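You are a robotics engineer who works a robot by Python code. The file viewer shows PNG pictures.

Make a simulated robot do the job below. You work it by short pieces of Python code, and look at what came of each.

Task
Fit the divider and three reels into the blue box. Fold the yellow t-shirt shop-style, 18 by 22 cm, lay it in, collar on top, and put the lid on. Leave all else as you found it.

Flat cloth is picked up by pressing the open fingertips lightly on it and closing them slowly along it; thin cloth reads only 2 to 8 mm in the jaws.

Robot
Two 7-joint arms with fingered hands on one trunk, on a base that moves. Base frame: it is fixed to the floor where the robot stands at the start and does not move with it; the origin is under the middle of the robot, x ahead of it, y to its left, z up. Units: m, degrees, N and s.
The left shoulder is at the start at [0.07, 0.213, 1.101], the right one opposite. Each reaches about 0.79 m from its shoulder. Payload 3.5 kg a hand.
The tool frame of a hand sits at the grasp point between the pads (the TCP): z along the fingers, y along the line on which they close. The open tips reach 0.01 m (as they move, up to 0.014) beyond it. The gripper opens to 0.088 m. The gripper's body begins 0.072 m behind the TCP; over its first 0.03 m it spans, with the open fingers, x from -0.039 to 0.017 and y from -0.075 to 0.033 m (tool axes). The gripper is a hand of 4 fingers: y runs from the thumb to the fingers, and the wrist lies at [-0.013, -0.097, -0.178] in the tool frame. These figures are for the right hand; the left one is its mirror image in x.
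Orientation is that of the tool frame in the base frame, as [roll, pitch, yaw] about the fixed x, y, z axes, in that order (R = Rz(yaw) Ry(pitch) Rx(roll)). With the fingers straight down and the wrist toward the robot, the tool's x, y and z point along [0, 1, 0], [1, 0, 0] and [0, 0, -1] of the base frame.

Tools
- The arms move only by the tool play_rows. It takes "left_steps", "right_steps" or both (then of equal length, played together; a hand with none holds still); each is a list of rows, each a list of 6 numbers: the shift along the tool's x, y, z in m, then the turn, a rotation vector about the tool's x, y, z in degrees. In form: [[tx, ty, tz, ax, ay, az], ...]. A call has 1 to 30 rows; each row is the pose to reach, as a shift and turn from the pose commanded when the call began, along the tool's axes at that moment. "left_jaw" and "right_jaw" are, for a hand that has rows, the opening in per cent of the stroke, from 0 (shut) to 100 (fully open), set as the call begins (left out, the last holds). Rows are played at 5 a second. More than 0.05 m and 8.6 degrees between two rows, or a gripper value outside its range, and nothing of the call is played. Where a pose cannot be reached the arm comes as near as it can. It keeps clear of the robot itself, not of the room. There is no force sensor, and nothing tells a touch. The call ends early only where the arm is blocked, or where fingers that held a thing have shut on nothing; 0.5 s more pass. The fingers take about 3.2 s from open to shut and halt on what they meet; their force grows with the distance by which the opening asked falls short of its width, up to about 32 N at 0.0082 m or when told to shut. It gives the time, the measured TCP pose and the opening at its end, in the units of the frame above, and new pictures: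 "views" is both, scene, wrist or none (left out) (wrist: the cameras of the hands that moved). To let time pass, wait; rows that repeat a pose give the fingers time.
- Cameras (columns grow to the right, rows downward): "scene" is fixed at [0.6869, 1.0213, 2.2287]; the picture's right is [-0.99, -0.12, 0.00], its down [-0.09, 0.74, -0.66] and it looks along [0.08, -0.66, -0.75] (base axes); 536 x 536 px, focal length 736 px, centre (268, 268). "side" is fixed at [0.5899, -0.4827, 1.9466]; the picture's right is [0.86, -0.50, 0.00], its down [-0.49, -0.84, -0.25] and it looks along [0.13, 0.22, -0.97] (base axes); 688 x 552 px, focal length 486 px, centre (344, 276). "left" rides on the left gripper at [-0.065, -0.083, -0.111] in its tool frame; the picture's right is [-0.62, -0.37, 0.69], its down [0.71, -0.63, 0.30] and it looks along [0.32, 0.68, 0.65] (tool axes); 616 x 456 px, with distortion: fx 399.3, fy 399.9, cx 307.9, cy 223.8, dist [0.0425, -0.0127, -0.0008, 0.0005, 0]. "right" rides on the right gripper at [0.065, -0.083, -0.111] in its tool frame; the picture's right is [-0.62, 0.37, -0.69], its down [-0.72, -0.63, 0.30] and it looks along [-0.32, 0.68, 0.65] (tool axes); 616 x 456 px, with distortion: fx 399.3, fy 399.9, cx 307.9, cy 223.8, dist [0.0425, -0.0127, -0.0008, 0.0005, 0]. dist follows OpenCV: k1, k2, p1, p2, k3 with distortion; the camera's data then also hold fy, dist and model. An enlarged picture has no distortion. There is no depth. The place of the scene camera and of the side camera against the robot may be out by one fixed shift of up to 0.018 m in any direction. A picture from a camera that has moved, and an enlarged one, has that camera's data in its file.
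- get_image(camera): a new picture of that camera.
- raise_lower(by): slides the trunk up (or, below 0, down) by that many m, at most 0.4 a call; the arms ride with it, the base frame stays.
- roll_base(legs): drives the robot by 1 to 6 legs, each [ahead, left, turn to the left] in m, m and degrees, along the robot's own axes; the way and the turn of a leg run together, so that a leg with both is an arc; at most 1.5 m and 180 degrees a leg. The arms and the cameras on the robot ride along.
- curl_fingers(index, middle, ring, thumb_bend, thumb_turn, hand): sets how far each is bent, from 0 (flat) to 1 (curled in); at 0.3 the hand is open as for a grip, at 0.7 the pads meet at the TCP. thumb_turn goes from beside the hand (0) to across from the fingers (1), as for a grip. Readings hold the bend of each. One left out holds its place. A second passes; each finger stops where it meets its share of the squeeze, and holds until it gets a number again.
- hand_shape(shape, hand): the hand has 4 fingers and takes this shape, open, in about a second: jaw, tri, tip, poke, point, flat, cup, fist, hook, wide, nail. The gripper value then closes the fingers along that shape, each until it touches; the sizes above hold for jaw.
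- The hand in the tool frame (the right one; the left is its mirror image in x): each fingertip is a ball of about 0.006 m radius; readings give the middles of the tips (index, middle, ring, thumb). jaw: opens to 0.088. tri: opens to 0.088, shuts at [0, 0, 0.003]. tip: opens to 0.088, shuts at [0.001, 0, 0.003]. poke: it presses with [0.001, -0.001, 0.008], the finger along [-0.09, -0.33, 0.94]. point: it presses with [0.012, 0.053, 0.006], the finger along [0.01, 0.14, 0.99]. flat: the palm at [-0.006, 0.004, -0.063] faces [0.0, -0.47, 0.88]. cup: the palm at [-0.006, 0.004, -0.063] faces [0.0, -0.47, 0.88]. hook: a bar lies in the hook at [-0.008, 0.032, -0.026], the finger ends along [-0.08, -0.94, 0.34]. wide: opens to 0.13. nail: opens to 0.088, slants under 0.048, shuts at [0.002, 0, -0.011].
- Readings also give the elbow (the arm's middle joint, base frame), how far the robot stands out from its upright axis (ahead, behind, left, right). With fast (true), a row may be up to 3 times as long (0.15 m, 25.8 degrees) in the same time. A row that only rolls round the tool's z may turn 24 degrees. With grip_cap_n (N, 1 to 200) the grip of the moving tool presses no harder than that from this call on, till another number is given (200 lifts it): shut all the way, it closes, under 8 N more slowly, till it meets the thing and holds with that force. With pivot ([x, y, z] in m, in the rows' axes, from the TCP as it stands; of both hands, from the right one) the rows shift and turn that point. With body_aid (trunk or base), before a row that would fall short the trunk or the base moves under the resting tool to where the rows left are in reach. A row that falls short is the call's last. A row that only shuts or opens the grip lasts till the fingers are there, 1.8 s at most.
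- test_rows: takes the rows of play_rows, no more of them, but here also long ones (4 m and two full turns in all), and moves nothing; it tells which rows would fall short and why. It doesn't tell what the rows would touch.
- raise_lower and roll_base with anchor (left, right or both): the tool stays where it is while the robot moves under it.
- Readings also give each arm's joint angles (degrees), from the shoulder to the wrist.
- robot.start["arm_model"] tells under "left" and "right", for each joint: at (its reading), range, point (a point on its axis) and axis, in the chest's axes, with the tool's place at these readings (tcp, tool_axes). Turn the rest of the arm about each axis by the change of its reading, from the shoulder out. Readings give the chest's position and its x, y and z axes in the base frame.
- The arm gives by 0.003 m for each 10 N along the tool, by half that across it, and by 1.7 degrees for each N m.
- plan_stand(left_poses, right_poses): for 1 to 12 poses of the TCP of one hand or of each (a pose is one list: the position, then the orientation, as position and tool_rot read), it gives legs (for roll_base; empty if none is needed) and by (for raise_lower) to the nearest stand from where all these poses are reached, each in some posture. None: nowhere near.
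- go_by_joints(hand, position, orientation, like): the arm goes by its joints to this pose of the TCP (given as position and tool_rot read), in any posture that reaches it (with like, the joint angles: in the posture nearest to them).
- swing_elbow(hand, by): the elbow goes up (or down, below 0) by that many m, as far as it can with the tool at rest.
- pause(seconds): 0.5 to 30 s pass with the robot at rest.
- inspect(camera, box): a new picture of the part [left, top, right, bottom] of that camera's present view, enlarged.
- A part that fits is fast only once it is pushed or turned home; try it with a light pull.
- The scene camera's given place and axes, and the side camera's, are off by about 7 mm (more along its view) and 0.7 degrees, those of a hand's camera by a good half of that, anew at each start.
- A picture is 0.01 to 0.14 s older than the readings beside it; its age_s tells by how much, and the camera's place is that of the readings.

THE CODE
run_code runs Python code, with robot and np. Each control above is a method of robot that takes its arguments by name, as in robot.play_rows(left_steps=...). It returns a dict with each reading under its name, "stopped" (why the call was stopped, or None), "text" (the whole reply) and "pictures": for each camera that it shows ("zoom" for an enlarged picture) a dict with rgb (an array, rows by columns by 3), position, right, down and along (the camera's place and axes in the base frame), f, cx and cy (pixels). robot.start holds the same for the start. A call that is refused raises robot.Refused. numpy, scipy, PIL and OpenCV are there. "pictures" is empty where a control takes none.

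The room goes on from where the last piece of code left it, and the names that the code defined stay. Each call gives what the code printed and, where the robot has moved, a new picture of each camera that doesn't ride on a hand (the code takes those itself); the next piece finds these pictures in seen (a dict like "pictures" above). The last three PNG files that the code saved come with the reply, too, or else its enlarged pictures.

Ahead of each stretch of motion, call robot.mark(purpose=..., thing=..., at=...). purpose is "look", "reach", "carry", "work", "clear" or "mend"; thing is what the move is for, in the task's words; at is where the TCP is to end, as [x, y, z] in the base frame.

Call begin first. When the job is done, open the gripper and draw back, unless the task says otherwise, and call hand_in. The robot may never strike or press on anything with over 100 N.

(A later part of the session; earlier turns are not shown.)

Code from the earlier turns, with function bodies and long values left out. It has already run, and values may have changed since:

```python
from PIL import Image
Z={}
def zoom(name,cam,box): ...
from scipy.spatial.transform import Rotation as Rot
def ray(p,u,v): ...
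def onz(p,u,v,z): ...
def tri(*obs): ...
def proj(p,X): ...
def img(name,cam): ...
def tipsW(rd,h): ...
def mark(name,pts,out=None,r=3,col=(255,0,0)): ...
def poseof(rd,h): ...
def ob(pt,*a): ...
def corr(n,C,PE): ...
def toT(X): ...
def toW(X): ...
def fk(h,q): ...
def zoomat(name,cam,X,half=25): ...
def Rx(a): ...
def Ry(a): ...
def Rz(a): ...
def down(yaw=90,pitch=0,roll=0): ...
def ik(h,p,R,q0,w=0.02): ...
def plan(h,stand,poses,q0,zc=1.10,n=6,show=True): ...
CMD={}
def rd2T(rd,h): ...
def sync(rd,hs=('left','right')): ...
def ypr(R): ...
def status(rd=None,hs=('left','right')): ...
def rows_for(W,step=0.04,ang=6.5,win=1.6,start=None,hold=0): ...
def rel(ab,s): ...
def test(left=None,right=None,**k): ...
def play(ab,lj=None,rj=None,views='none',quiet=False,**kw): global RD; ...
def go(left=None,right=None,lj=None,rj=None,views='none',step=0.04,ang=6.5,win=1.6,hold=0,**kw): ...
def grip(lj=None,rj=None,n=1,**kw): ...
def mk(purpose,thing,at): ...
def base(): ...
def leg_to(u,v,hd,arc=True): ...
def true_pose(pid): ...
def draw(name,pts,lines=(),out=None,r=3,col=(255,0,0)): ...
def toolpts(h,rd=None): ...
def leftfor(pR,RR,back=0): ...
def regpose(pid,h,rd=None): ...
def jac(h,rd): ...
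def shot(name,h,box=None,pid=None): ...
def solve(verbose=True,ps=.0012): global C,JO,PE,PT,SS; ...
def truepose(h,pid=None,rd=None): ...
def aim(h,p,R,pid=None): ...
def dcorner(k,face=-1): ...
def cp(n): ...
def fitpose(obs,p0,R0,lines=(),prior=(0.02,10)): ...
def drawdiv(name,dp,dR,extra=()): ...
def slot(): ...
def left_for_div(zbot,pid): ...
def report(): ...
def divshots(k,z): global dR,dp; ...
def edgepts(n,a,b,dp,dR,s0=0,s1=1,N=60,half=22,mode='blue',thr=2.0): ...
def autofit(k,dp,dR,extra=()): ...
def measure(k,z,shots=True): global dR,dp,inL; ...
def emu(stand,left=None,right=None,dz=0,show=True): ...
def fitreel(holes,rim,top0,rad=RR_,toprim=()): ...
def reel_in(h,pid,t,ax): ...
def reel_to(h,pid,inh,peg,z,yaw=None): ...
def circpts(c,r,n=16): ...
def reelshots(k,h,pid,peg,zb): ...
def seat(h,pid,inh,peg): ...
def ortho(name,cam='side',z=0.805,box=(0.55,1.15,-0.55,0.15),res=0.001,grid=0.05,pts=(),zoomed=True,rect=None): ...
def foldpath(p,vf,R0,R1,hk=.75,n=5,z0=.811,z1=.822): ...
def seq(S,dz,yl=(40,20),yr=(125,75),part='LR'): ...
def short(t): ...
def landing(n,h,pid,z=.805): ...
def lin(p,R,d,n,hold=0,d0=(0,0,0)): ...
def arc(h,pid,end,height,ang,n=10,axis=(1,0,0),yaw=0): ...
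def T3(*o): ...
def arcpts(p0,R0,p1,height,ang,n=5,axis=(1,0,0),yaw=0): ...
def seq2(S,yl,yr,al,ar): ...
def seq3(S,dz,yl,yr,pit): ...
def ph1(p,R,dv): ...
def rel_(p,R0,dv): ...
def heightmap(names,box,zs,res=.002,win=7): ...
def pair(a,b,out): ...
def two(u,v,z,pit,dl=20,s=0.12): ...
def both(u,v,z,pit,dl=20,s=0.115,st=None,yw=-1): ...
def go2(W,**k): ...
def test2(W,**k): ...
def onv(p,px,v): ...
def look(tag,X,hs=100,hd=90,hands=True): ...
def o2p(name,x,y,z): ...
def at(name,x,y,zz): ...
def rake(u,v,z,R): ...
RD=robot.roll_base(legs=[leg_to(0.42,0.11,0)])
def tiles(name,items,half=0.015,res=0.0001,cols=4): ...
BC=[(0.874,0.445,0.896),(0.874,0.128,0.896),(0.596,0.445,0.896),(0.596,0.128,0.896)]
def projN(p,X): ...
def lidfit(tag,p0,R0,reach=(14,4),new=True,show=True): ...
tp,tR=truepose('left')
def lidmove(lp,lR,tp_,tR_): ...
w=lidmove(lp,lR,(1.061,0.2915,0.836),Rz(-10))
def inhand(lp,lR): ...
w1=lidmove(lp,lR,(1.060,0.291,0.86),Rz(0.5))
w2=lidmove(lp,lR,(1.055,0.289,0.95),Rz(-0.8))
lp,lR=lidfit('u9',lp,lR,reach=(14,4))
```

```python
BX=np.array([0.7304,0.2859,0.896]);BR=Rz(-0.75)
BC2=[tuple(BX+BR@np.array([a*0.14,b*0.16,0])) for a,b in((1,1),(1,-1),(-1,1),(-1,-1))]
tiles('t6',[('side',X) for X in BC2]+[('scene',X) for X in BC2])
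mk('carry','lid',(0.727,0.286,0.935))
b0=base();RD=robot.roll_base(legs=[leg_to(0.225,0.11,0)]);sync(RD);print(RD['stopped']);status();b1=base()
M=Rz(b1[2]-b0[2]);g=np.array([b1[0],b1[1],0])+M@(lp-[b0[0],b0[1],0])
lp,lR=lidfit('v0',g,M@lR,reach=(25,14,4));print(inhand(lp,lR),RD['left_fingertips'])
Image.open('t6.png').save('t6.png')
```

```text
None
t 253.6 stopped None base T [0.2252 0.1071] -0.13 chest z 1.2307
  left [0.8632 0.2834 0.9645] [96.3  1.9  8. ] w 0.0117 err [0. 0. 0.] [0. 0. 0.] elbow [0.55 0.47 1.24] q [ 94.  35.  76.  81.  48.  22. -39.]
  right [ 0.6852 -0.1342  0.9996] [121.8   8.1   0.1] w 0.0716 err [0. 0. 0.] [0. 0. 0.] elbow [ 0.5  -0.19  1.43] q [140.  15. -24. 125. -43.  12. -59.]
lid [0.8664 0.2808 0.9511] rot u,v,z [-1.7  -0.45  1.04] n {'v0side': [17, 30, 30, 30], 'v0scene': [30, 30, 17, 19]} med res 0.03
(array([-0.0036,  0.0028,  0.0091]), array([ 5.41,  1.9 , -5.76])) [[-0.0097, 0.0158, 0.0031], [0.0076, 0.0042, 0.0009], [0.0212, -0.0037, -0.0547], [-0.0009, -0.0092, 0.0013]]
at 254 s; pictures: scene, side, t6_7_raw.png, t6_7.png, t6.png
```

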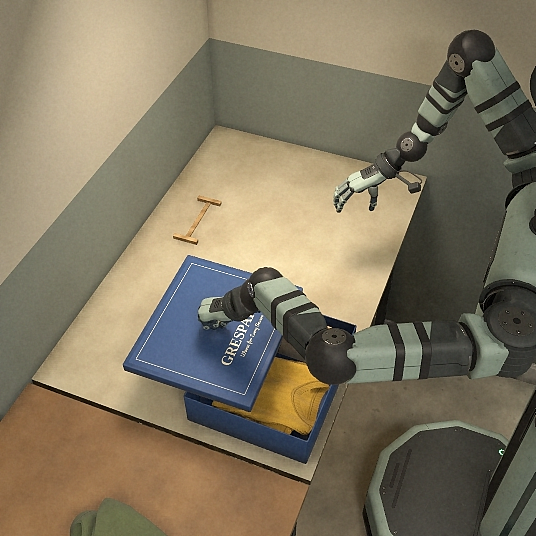

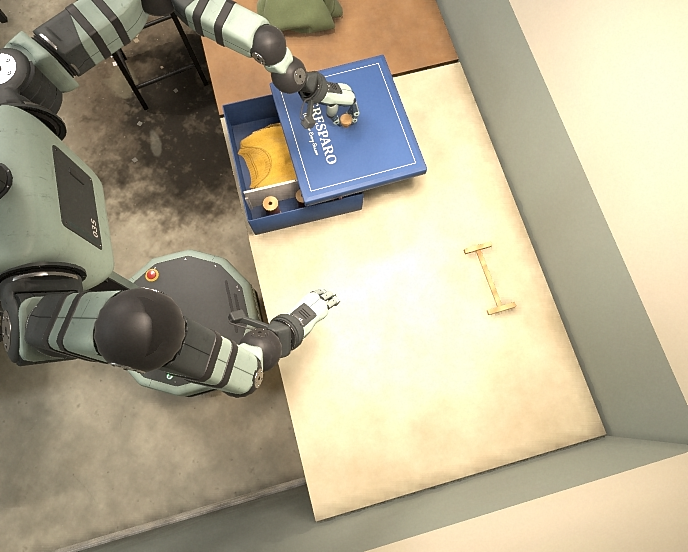

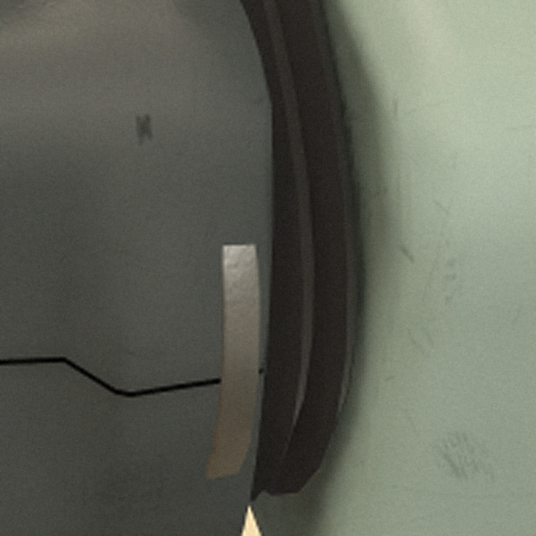

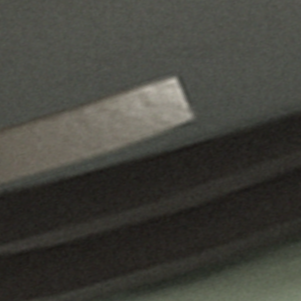

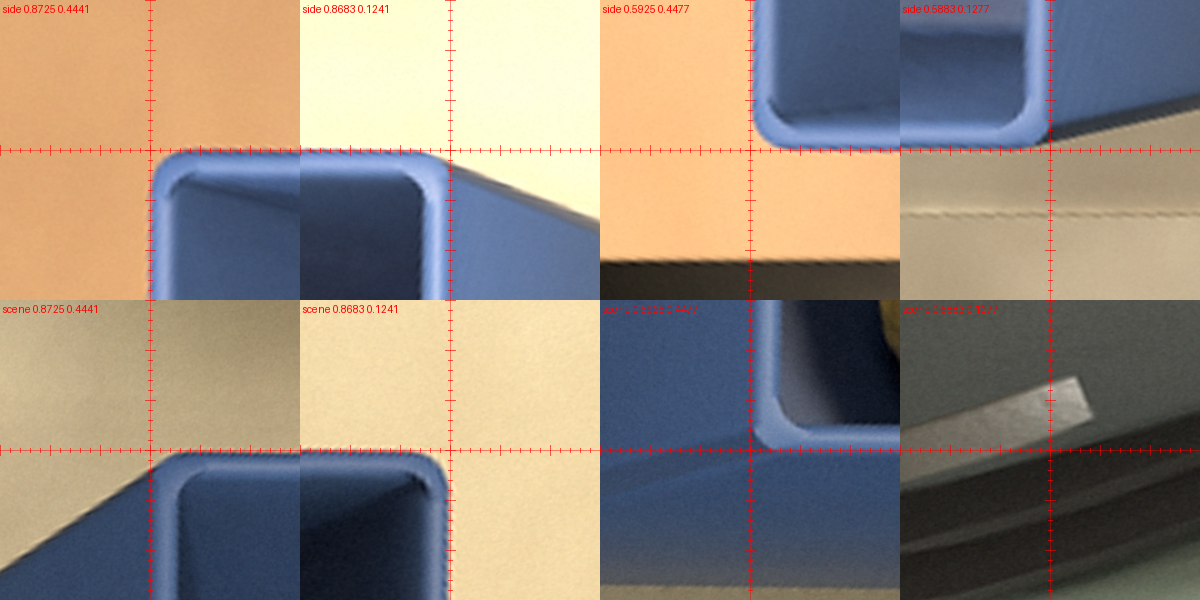

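```python
def RV(a,b,c): return Rot.from_rotvec(np.radians([a,b,c])).as_matrix()
LC0=np.array([0.7304+0.0004,0.2859-0.0002])
w1=lidmove(lp,lR,(0.745,0.2852,0.942),RV(0.3,0.1,-1.3));w2=lidmove(lp,lR,(*LC0,0.9265),RV(0.4,0.15,-1.55))
test(left=[w1+(0.03,),w2+(0.012,)])
t0=RD['clock']
go(left=[w1+(0.03,),w2+(0.012,)],win=1.4)
lp,lR=lidfit('v1',np.array([*LC0,0.9265]),BR,reach=(25,14,4));print(inhand(lp,lR),RD['left_fingertips'],RD['clock']-t0)
Image.fromarray(Z['v1side']['rgb']).save('a.png');Image.fromarray(Z['v1scene']['rgb']).save('b.png');pair('a','b','v1')
```

```text
8 rows; every row is in reach
left fingertips at the last pose, as now bent (base frame): [[0.791, 0.082, 0.938], [0.782, 0.101, 0.938], [0.777, 0.121, 0.992], [0.768, 0.095, 0.939]]
t 255.7 stopped None base T [0.2252 0.107 ] -0.13 chest z 1.2303
  left [0.7275 0.2883 0.9392] [93.7  1.4  6.1] w 0.0112 err [-0.4  0.2 -0.9] [-0.3  0.1 -0.1] elbow [0.51 0.53 1.24] q [ 94.  49.  73. 117.  55.  38. -26.]
lid [0.7316 0.2855 0.9272] rot u,v,z [-0.2  -0.49 -1.39] n {'v1side': [20, 30, 30, 23], 'v1scene': [30, 30, 17, 8]} med res 0.05
(array([-0.0039,  0.0035,  0.0089]), array([ 5.17,  1.29, -5.42])) [[-0.0097, 0.0158, 0.0031], [0.0077, 0.005, 0.0024], [0.0212, -0.0037, -0.0547], [-0.0005, -0.009, 0.0019]] 2.0999999999999943
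at 256 s; pictures: scene, side, a.png, b.png, v1.png
```

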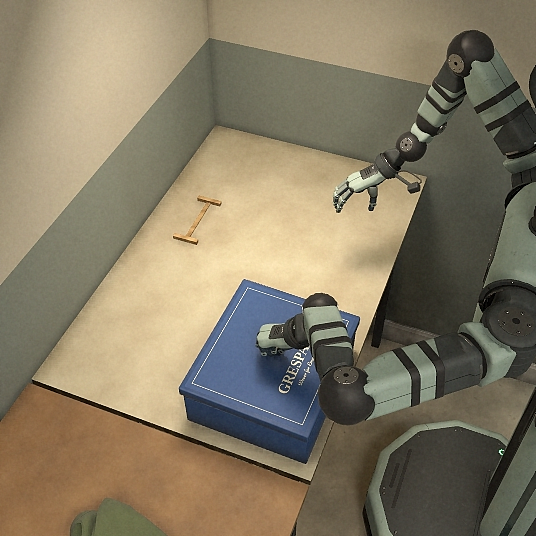

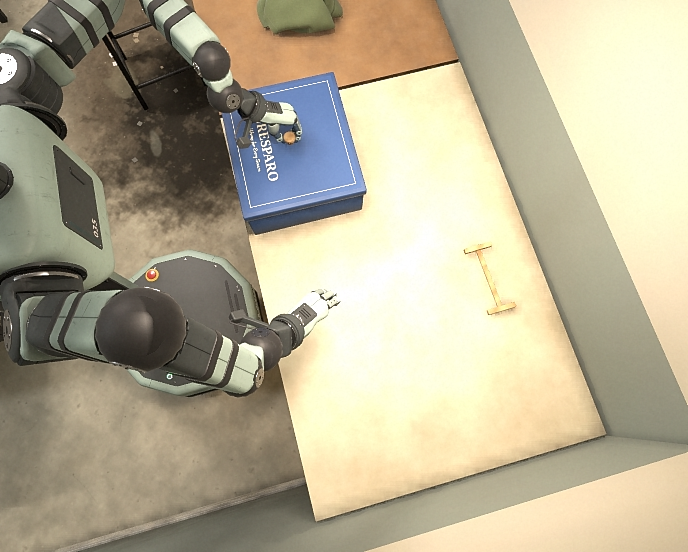

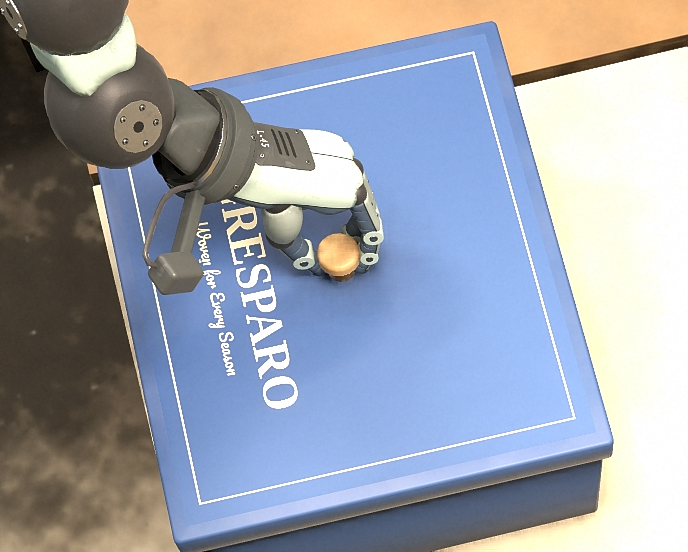

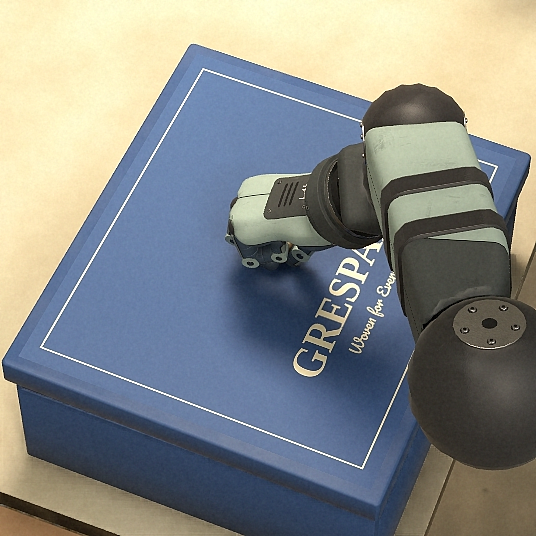

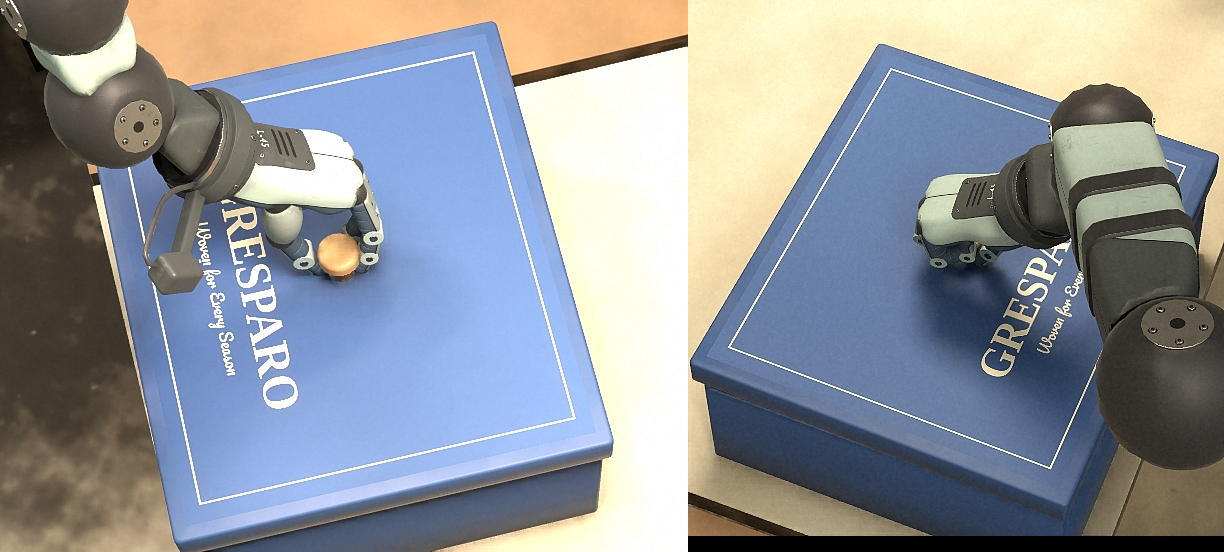

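```python
mk('work','lid',(0.727,0.288,0.912))
Rt=RV(0.1,0.15,-0.9)
w1=lidmove(lp,lR,(*LC0,0.9235),Rt);w2=lidmove(lp,lR,(*LC0,0.908),Rt)
ab=[w1,(w1[0]+[0,0,-0.002],w1[1]),(w1[0]+[0,0,-0.006],w1[1]),(w1[0]+[0,0,-0.011],w1[1]),w2]
play({'left':ab})
lp,lR=lidfit('v2',np.array([*LC0,0.908]),BR,reach=(25,14,4));print(inhand(lp,lR),RD['left_fingertips'])
Image.fromarray(Z['v2side']['rgb']).save('a.png');Image.fromarray(Z['v2scene']['rgb']).save('b.png');pair('a','b','v2')
```

```text
t 257.1 stopped None base T [0.2252 0.107 ] -0.13 chest z 1.2301
  left [0.7274 0.2881 0.9207] [94.2  1.1  5.6] w 0.0112 err [ 0.2 -0.3 -0.3] [-0.1 -0.2 -0.1] elbow [0.51 0.52 1.23] q [ 92.  48.  71. 115.  52.  40. -27.]
lid [0.7312 0.2851 0.9085] rot u,v,z [ 0.14 -0.19 -0.77] n {'v2side': [20, 30, 30, 24], 'v2scene': [30, 30, 16, 7]} med res 0.04
(array([-0.0041,  0.0035,  0.009 ]), array([ 5.02,  1.24, -5.25])) [[-0.0097, 0.0158, 0.0031], [0.0077, 0.005, 0.0024], [0.0212, -0.0037, -0.0547], [-0.0005, -0.009, 0.0019]]
at 257 s; pictures: scene, side, a.png, b.png, v2.png
```

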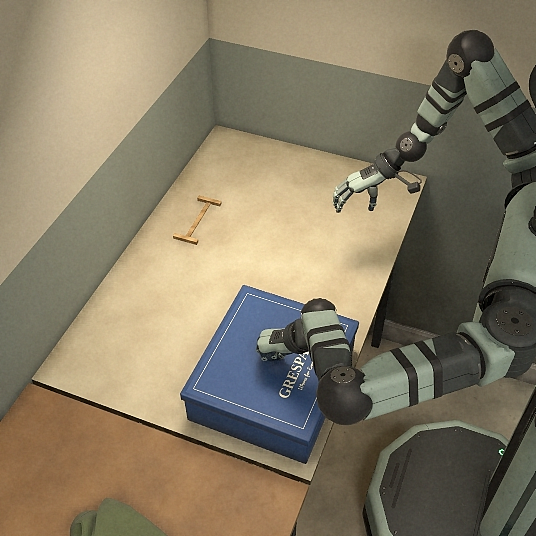

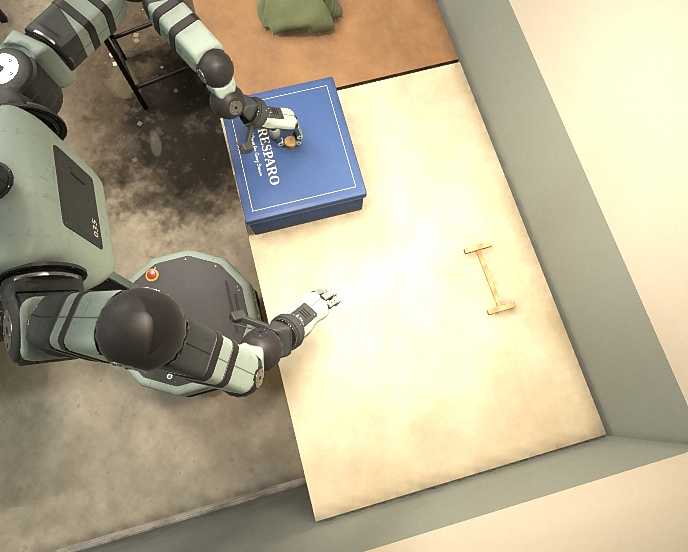

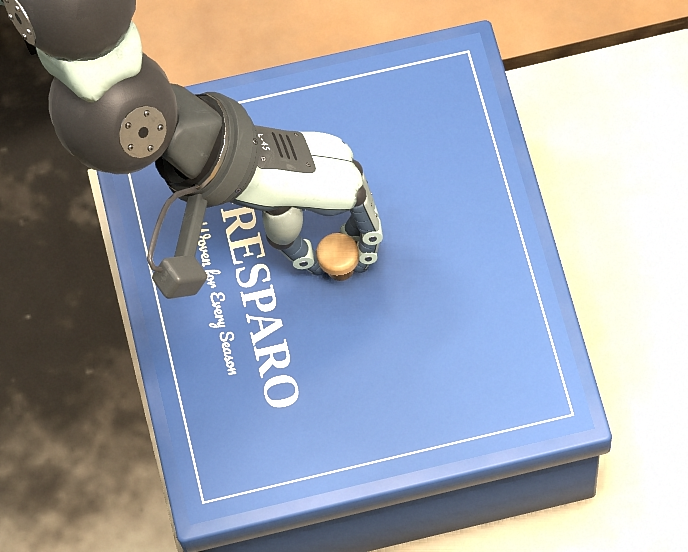

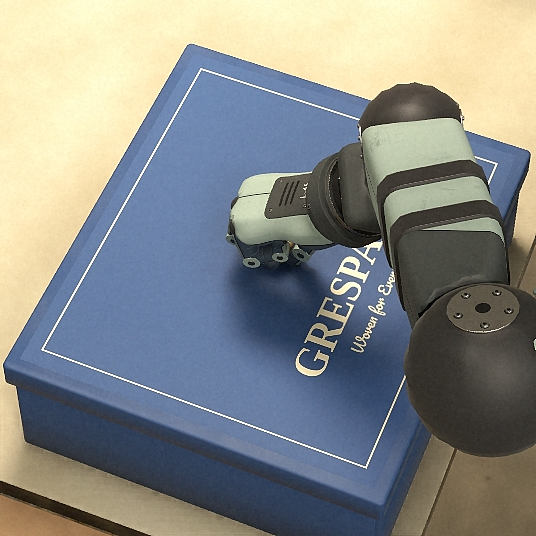

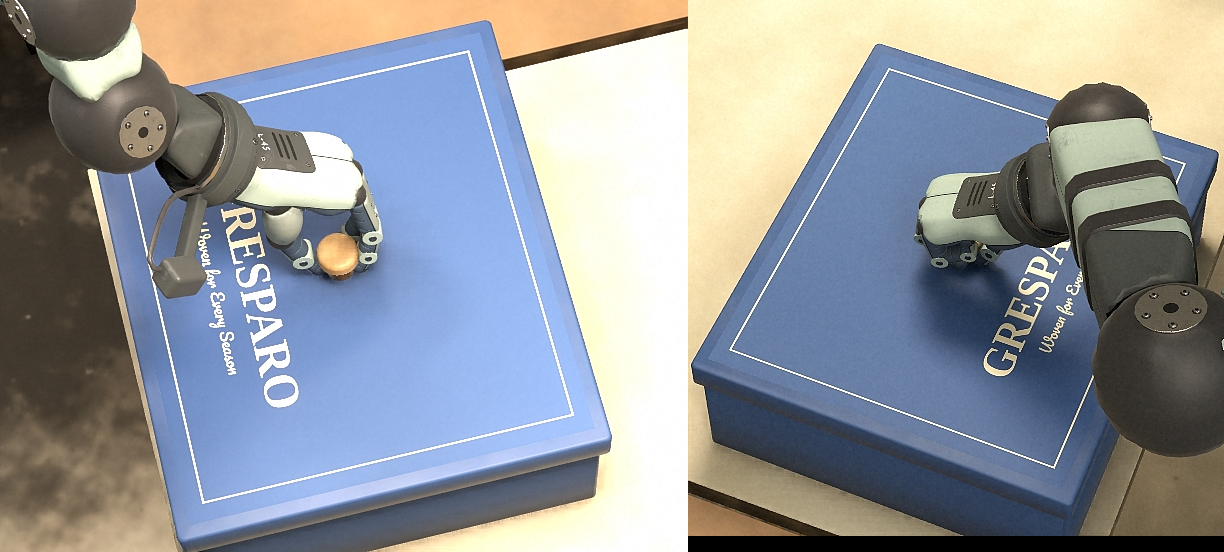

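```python
p,R=CMD['left'];pz=p.copy()
play({'left':[(p+[-0.0002,0.0003,-d],R) for d in(0.004,0.008,0.011,0.013,0.015)]})
lp,lR=lidfit('v3',np.array([*LC0,0.8995]),BR,reach=(25,14,4));print(inhand(lp,lR),RD['left_fingertips'])
zoomat('v3a','side',toW([0.731,0.286,0.915]),half=25);shot('v3b','left');pair('v3a','v3b','v3')
```

```text
t 258.2 stopped None base T [0.2252 0.107 ] -0.13 chest z 1.2304
  left [0.7279 0.288  0.9122] [94.3  1.4  5.8] w 0.0114 err [ 1.  -0.6  6.2] [-0.3 -0.5  0. ] elbow [0.51 0.52 1.22] q [ 90.  48.  70. 114.  50.  40. -29.]
lid [0.7317 0.2853 0.9001] rot u,v,z [ 0.02  0.02 -0.8 ] n {'v3side': [20, 30, 30, 23], 'v3scene': [30, 30, 17, 8]} med res 0.04
(array([-0.0039,  0.0035,  0.0088]), array([ 5.08,  1.76, -5.39])) [[-0.0097, 0.0158, 0.0031], [0.0077, 0.005, 0.0024], [0.0212, -0.0037, -0.0547], [-0.0012, -0.0085, 0.0009]]
at 258 s; pictures: scene, side, v3a.png, v3b.png, v3.png
```

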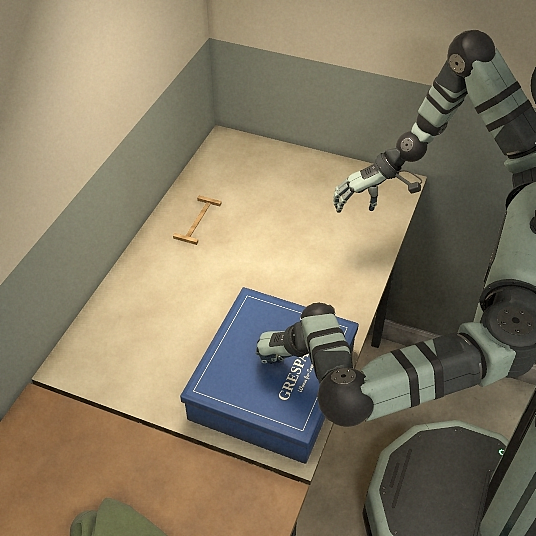

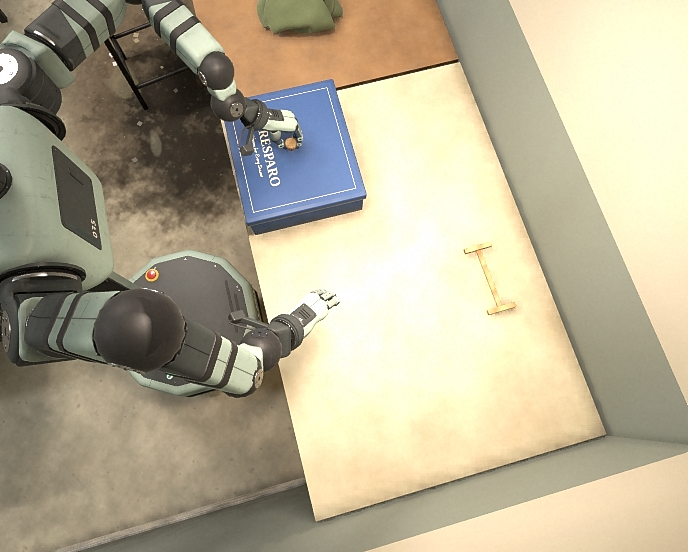

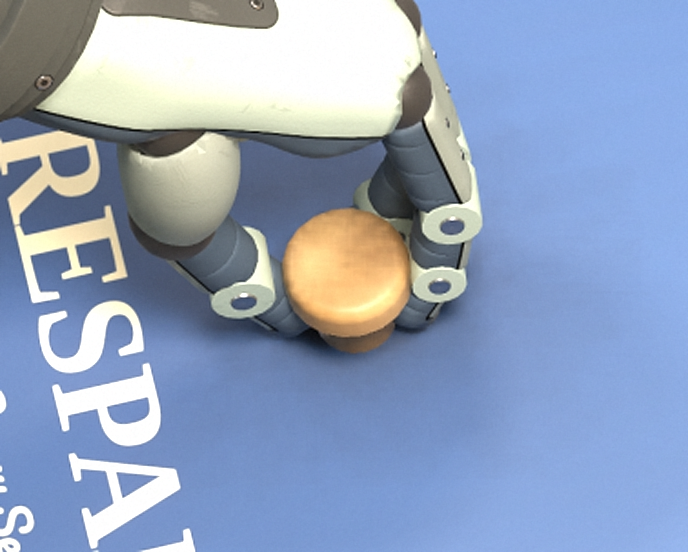

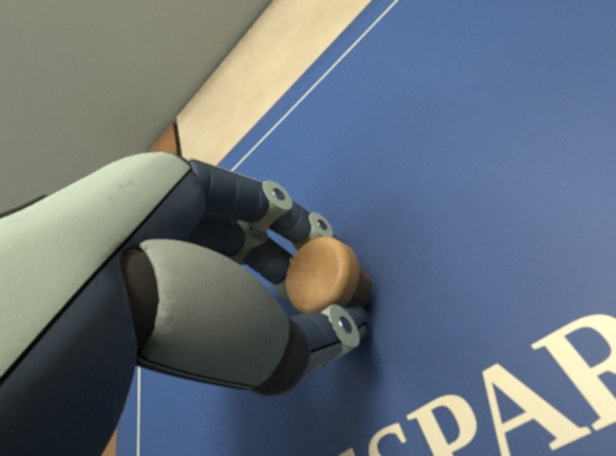

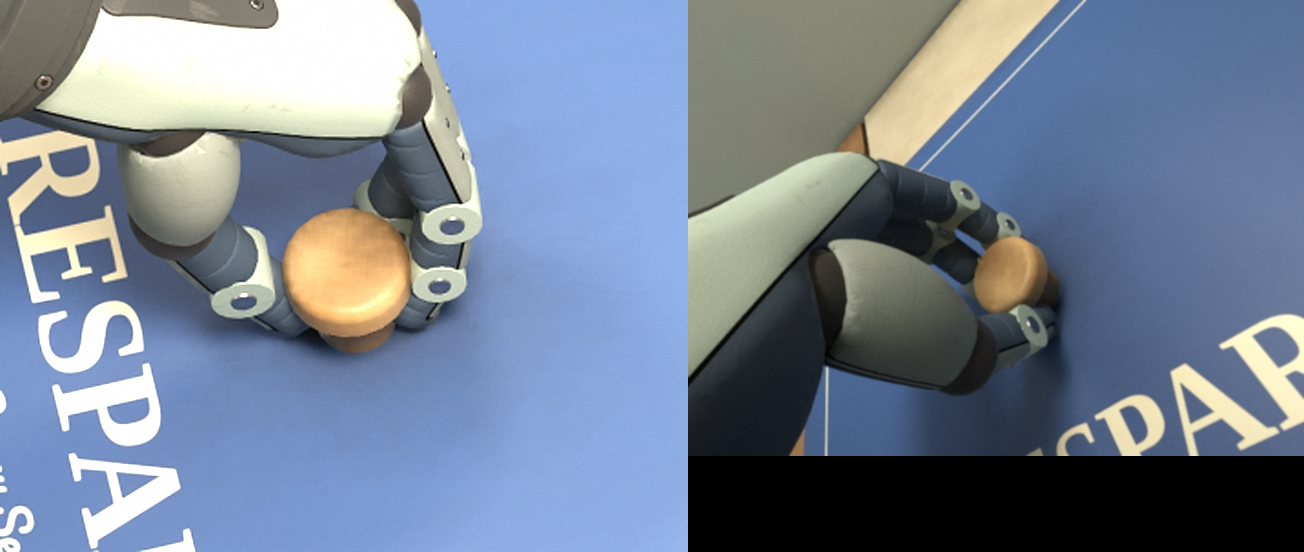

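```python
p,R=CMD['left']
play({'left':[(p+[0,0,-d],R) for d in(0.002,0.004)]})
lp1,lR1=lidfit('v4',lp,lR,reach=(8,4))
p,R=CMD['left'];zc=rd2T(RD,'left')[0][2];print('contact z',zc)
play({'left':[(np.array([p[0],p[1],z]),R) for z in(zc-0.005,zc-0.001,zc+0.0015,zc+0.003)]})
lp2,lR2=lidfit('v5',lp,lR,reach=(14,4));print(inhand(lp2,lR2),RD['left_fingertips'])
Image.fromarray(Z['v5side']['rgb']).save('a.png');Image.fromarray(Z['v5scene']['rgb']).save('b.png');pair('a','b','v5')
```

```text
t 259.1 stopped None base T [0.2252 0.107 ] -0.13 chest z 1.2303
  left [0.7286 0.2875 0.9118] [94.4  1.3  5.8] w 0.0117 err [ 1.7 -1.1  9.8] [-0.3 -0.4  0.1] elbow [0.51 0.52 1.22] q [ 90.  48.  70. 114.  49.  40. -29.]
lid [0.7322 0.285  0.8998] rot u,v,z [ 0.02  0.02 -0.8 ] n {'v4side': [20, 30, 30, 23], 'v4scene': [30, 30, 17, 8]} med res 0.05
contact z 0.9117999999999999
t 260.4 stopped None base T [0.2253 0.1071] -0.13 chest z 1.2301
  left [0.7272 0.2885 0.9147] [94.3  0.9  5.5] w 0.013 err [ 0.2 -0.2 -0.1] [-0. -0. -0.] elbow [0.51 0.52 1.23] q [ 91.  48.  70. 115.  51.  40. -27.]
lid [0.7308 0.2865 0.9027] rot u,v,z [ 0.03  0.69 -0.94] n {'v5side': [20, 30, 30, 23], 'v5scene': [30, 30, 16, 7]} med res 0.05
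(array([-0.0032,  0.0034,  0.0087]), array([ 4.84,  1.94, -5.47])) [[-0.0097, 0.0158, 0.0031], [0.0085, 0.0061, -0.0004], [0.0212, -0.0037, -0.0547], [-0.0012, -0.0085, 0.0009]]
at 260 s; pictures: scene, side, a.png, b.png, v5.png
```

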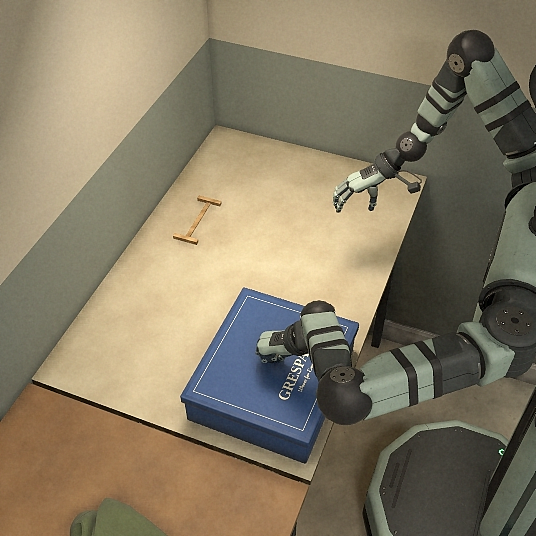

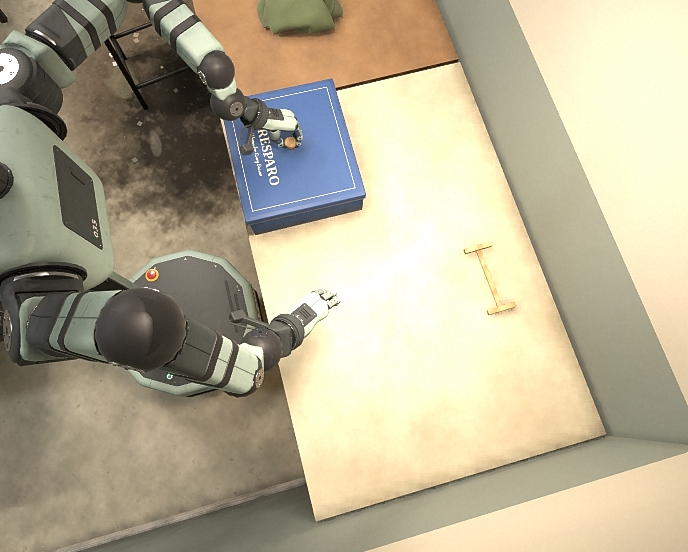

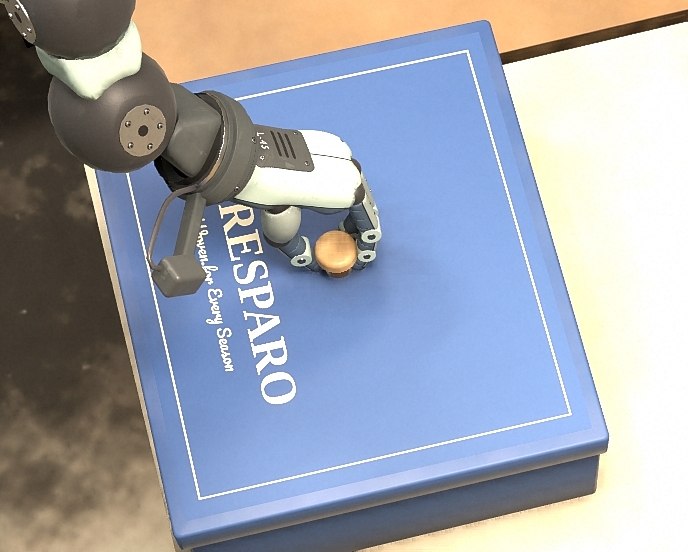

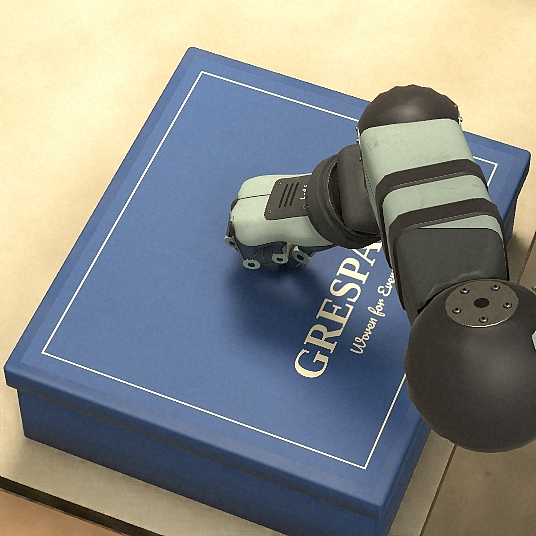

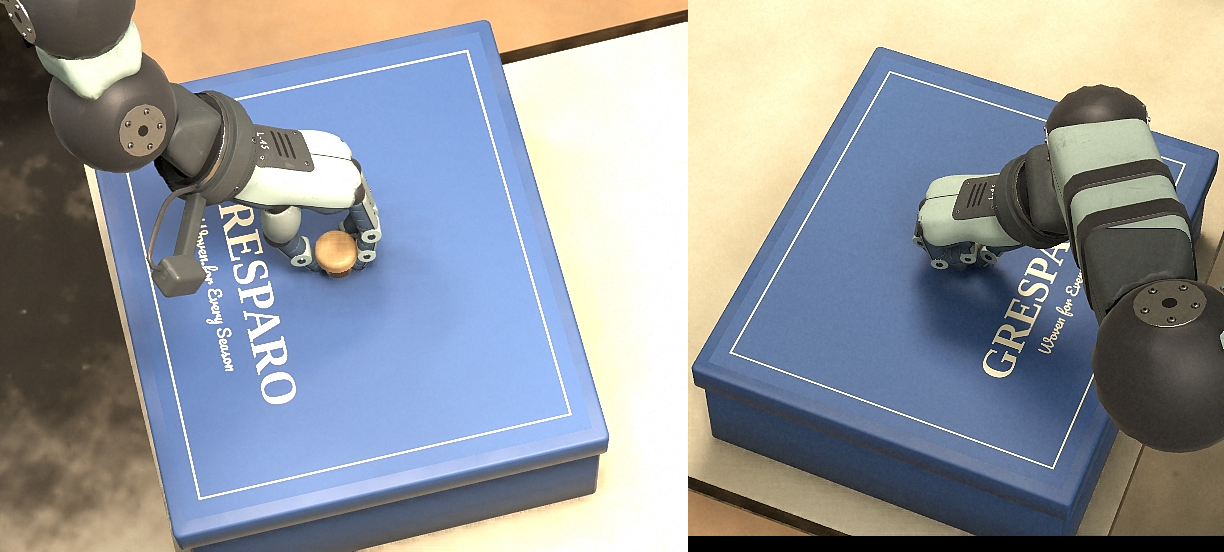

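```python
mk('work','lid',(0.727,0.288,0.912))
w=lidmove(lp2,lR2,(0.7302,0.2861,0.900),Rz(-0.78));p,R=w;print(p)
play({'left':[(p+[0,0,0.0005],R),(p+[-0.0003,0.0002,-0.003],R),(p+[-0.0006,0.0004,-0.006],R)]})
lp3,lR3=lidfit('v6',lp,lR,reach=(8,4))
mk('clear','lid',(0.70,0.30,1.04))
zc=rd2T(RD,'left')[0][2]
rows=[(np.array([p[0],p[1],zc+d]),R) for d in(-0.002,0.0,0.0008,0.0015,0.002,0.0025,0.004,0.008,0.02,0.04)]
play({'left':rows},lj=100)
go(left=[((0.72,0.30,1.0),down(90,3,3)),((0.69,0.33,1.05),down(85,5,0))],rj=None,win=1.2)
lp4,lR4=lidfit('v7',lp,lR,reach=(8,4))
Image.fromarray(Z['v7side']['rgb']).save('a.png');Image.fromarray(Z['v7scene']['rgb']).save('b.png');pair('a','b','v7')
```

```text
[0.7263 0.2882 0.9121]
t 261.4 stopped None base T [0.2252 0.107 ] -0.13 chest z 1.231
  left [0.7268 0.2877 0.9118] [94.3  1.9  5.7] w 0.0126 err [ 1.2 -0.9  5.7] [-0.1 -0.3 -0.1] elbow [0.51 0.52 1.22] q [ 89.  49.  72. 115.  50.  42. -29.]
lid [0.7302 0.2849 0.9002] rot u,v,z [ 0.02  0.02 -0.58] n {'v6side': [20, 30, 30, 23], 'v6scene': [30, 30, 18, 7]} med res 0.05
t 263.8 stopped None base T [0.2252 0.107 ] -0.13 chest z 1.2307
  left [0.7259 0.2882 0.9513] [94.3  1.5  5.5] w 0.0828 err [-0.4 -0.  -0.5] [ 0.1  0.1 -0.1] elbow [0.51 0.52 1.24] q [ 96.  49.  74. 118.  59.  38. -22.]
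t 265.3 stopped None base T [0.2252 0.107 ] -0.13 chest z 1.2305
  left [0.6903 0.3297 1.0496] [85.1  4.9  0. ] w 0.0828 err [ 0.3 -0.3 -0.4] [0.  0.1 0.1] elbow [0.45 0.57 1.29] q [114.  61.  75. 132.  69.  26. -27.]
lid [0.7304 0.2848 0.901 ] rot u,v,z [ 0.03 -0.03 -0.59] n {'v7side': [26, 30, 30, 30], 'v7scene': [30, 30, 9, 24]} med res 0.08
at 265 s; pictures: scene, side, a.png, b.png, v7.png
```

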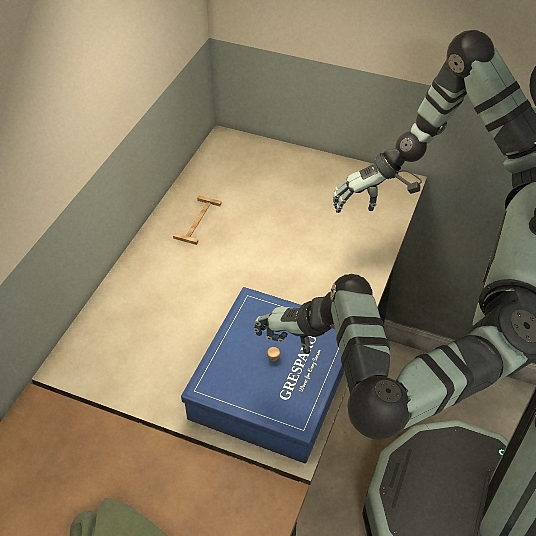

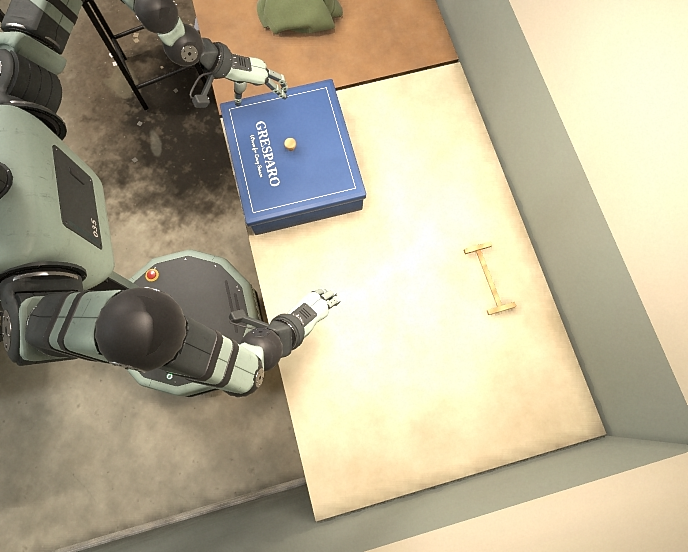

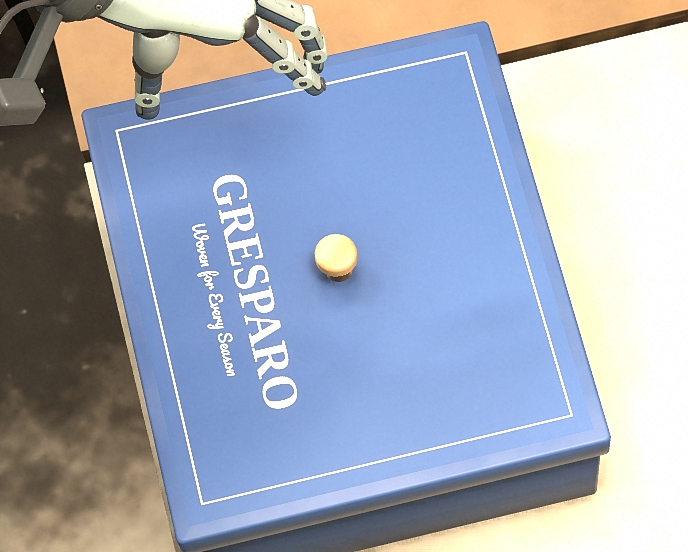

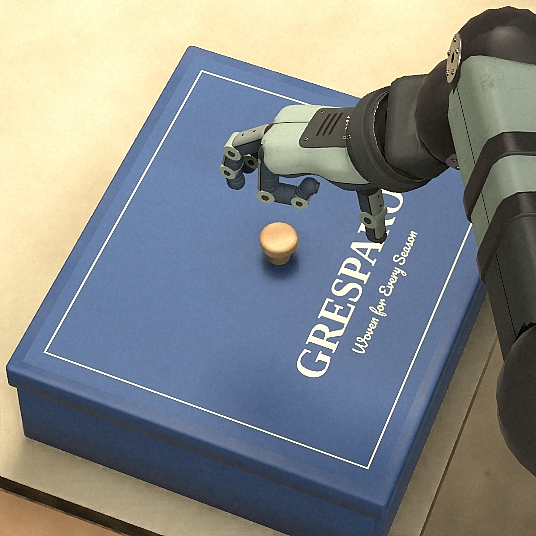

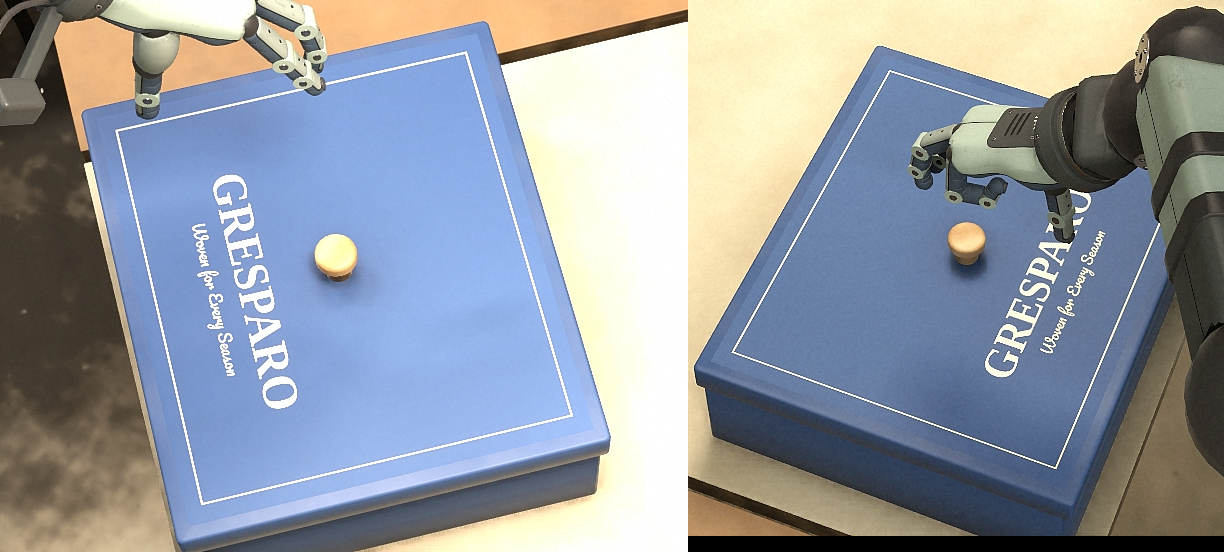

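```python
o=Image.new('RGB',(688*2,552))
o.paste(Image.fromarray(Z['side0']['rgb']),(0,0));o.paste(Image.fromarray(robot.get_image(camera='side')['pictures']['side']['rgb']),(688,0));o.save('fin.png')
status()
```

```text
t 265.3 stopped None base T [0.2252 0.107 ] -0.13 chest z 1.2305
  left [0.6903 0.3297 1.0496] [85.1  4.9  0. ] w 0.0828 err [ 0.3 -0.3 -0.4] [0.  0.1 0.1] elbow [0.45 0.57 1.29] q [114.  61.  75. 132.  69.  26. -27.]
  right [ 0.6859 -0.1339  0.9994] [121.9   8.1   0.1] w 0.0716 err [ 0.6  0.4 -0.2] [-0.  -0.   0.1] elbow [ 0.5  -0.19  1.43] q [139.  15. -24. 125. -43.  12. -58.]
at 265 s; pictures: fin.png
```

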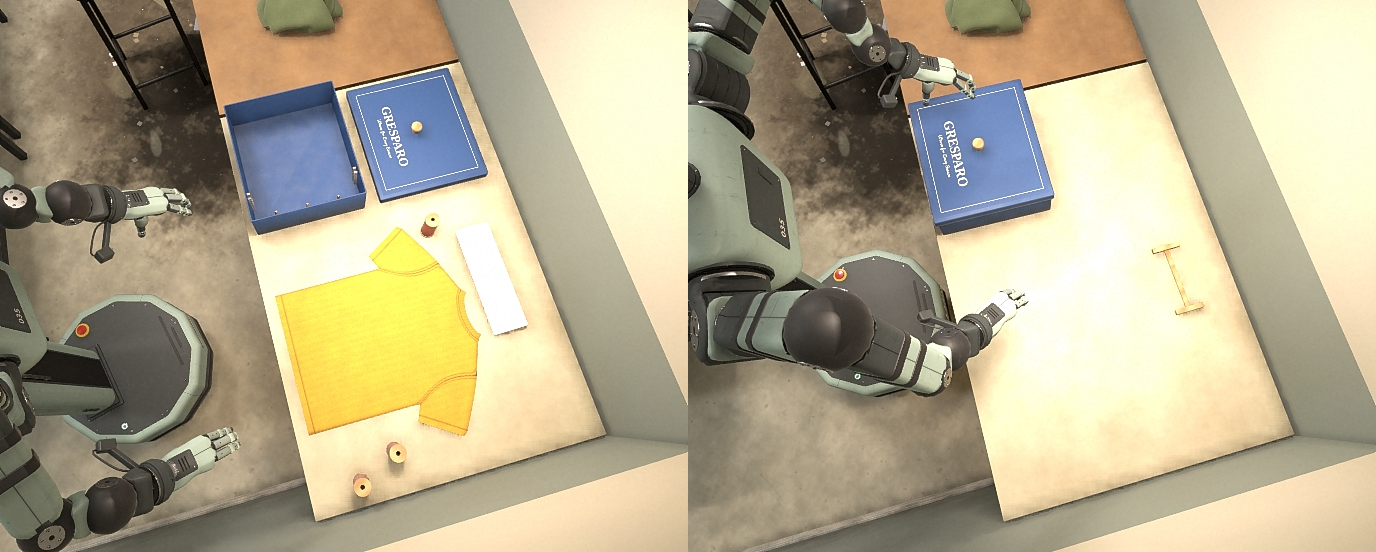

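Request:
hand_in()

```text
Handed in.
```

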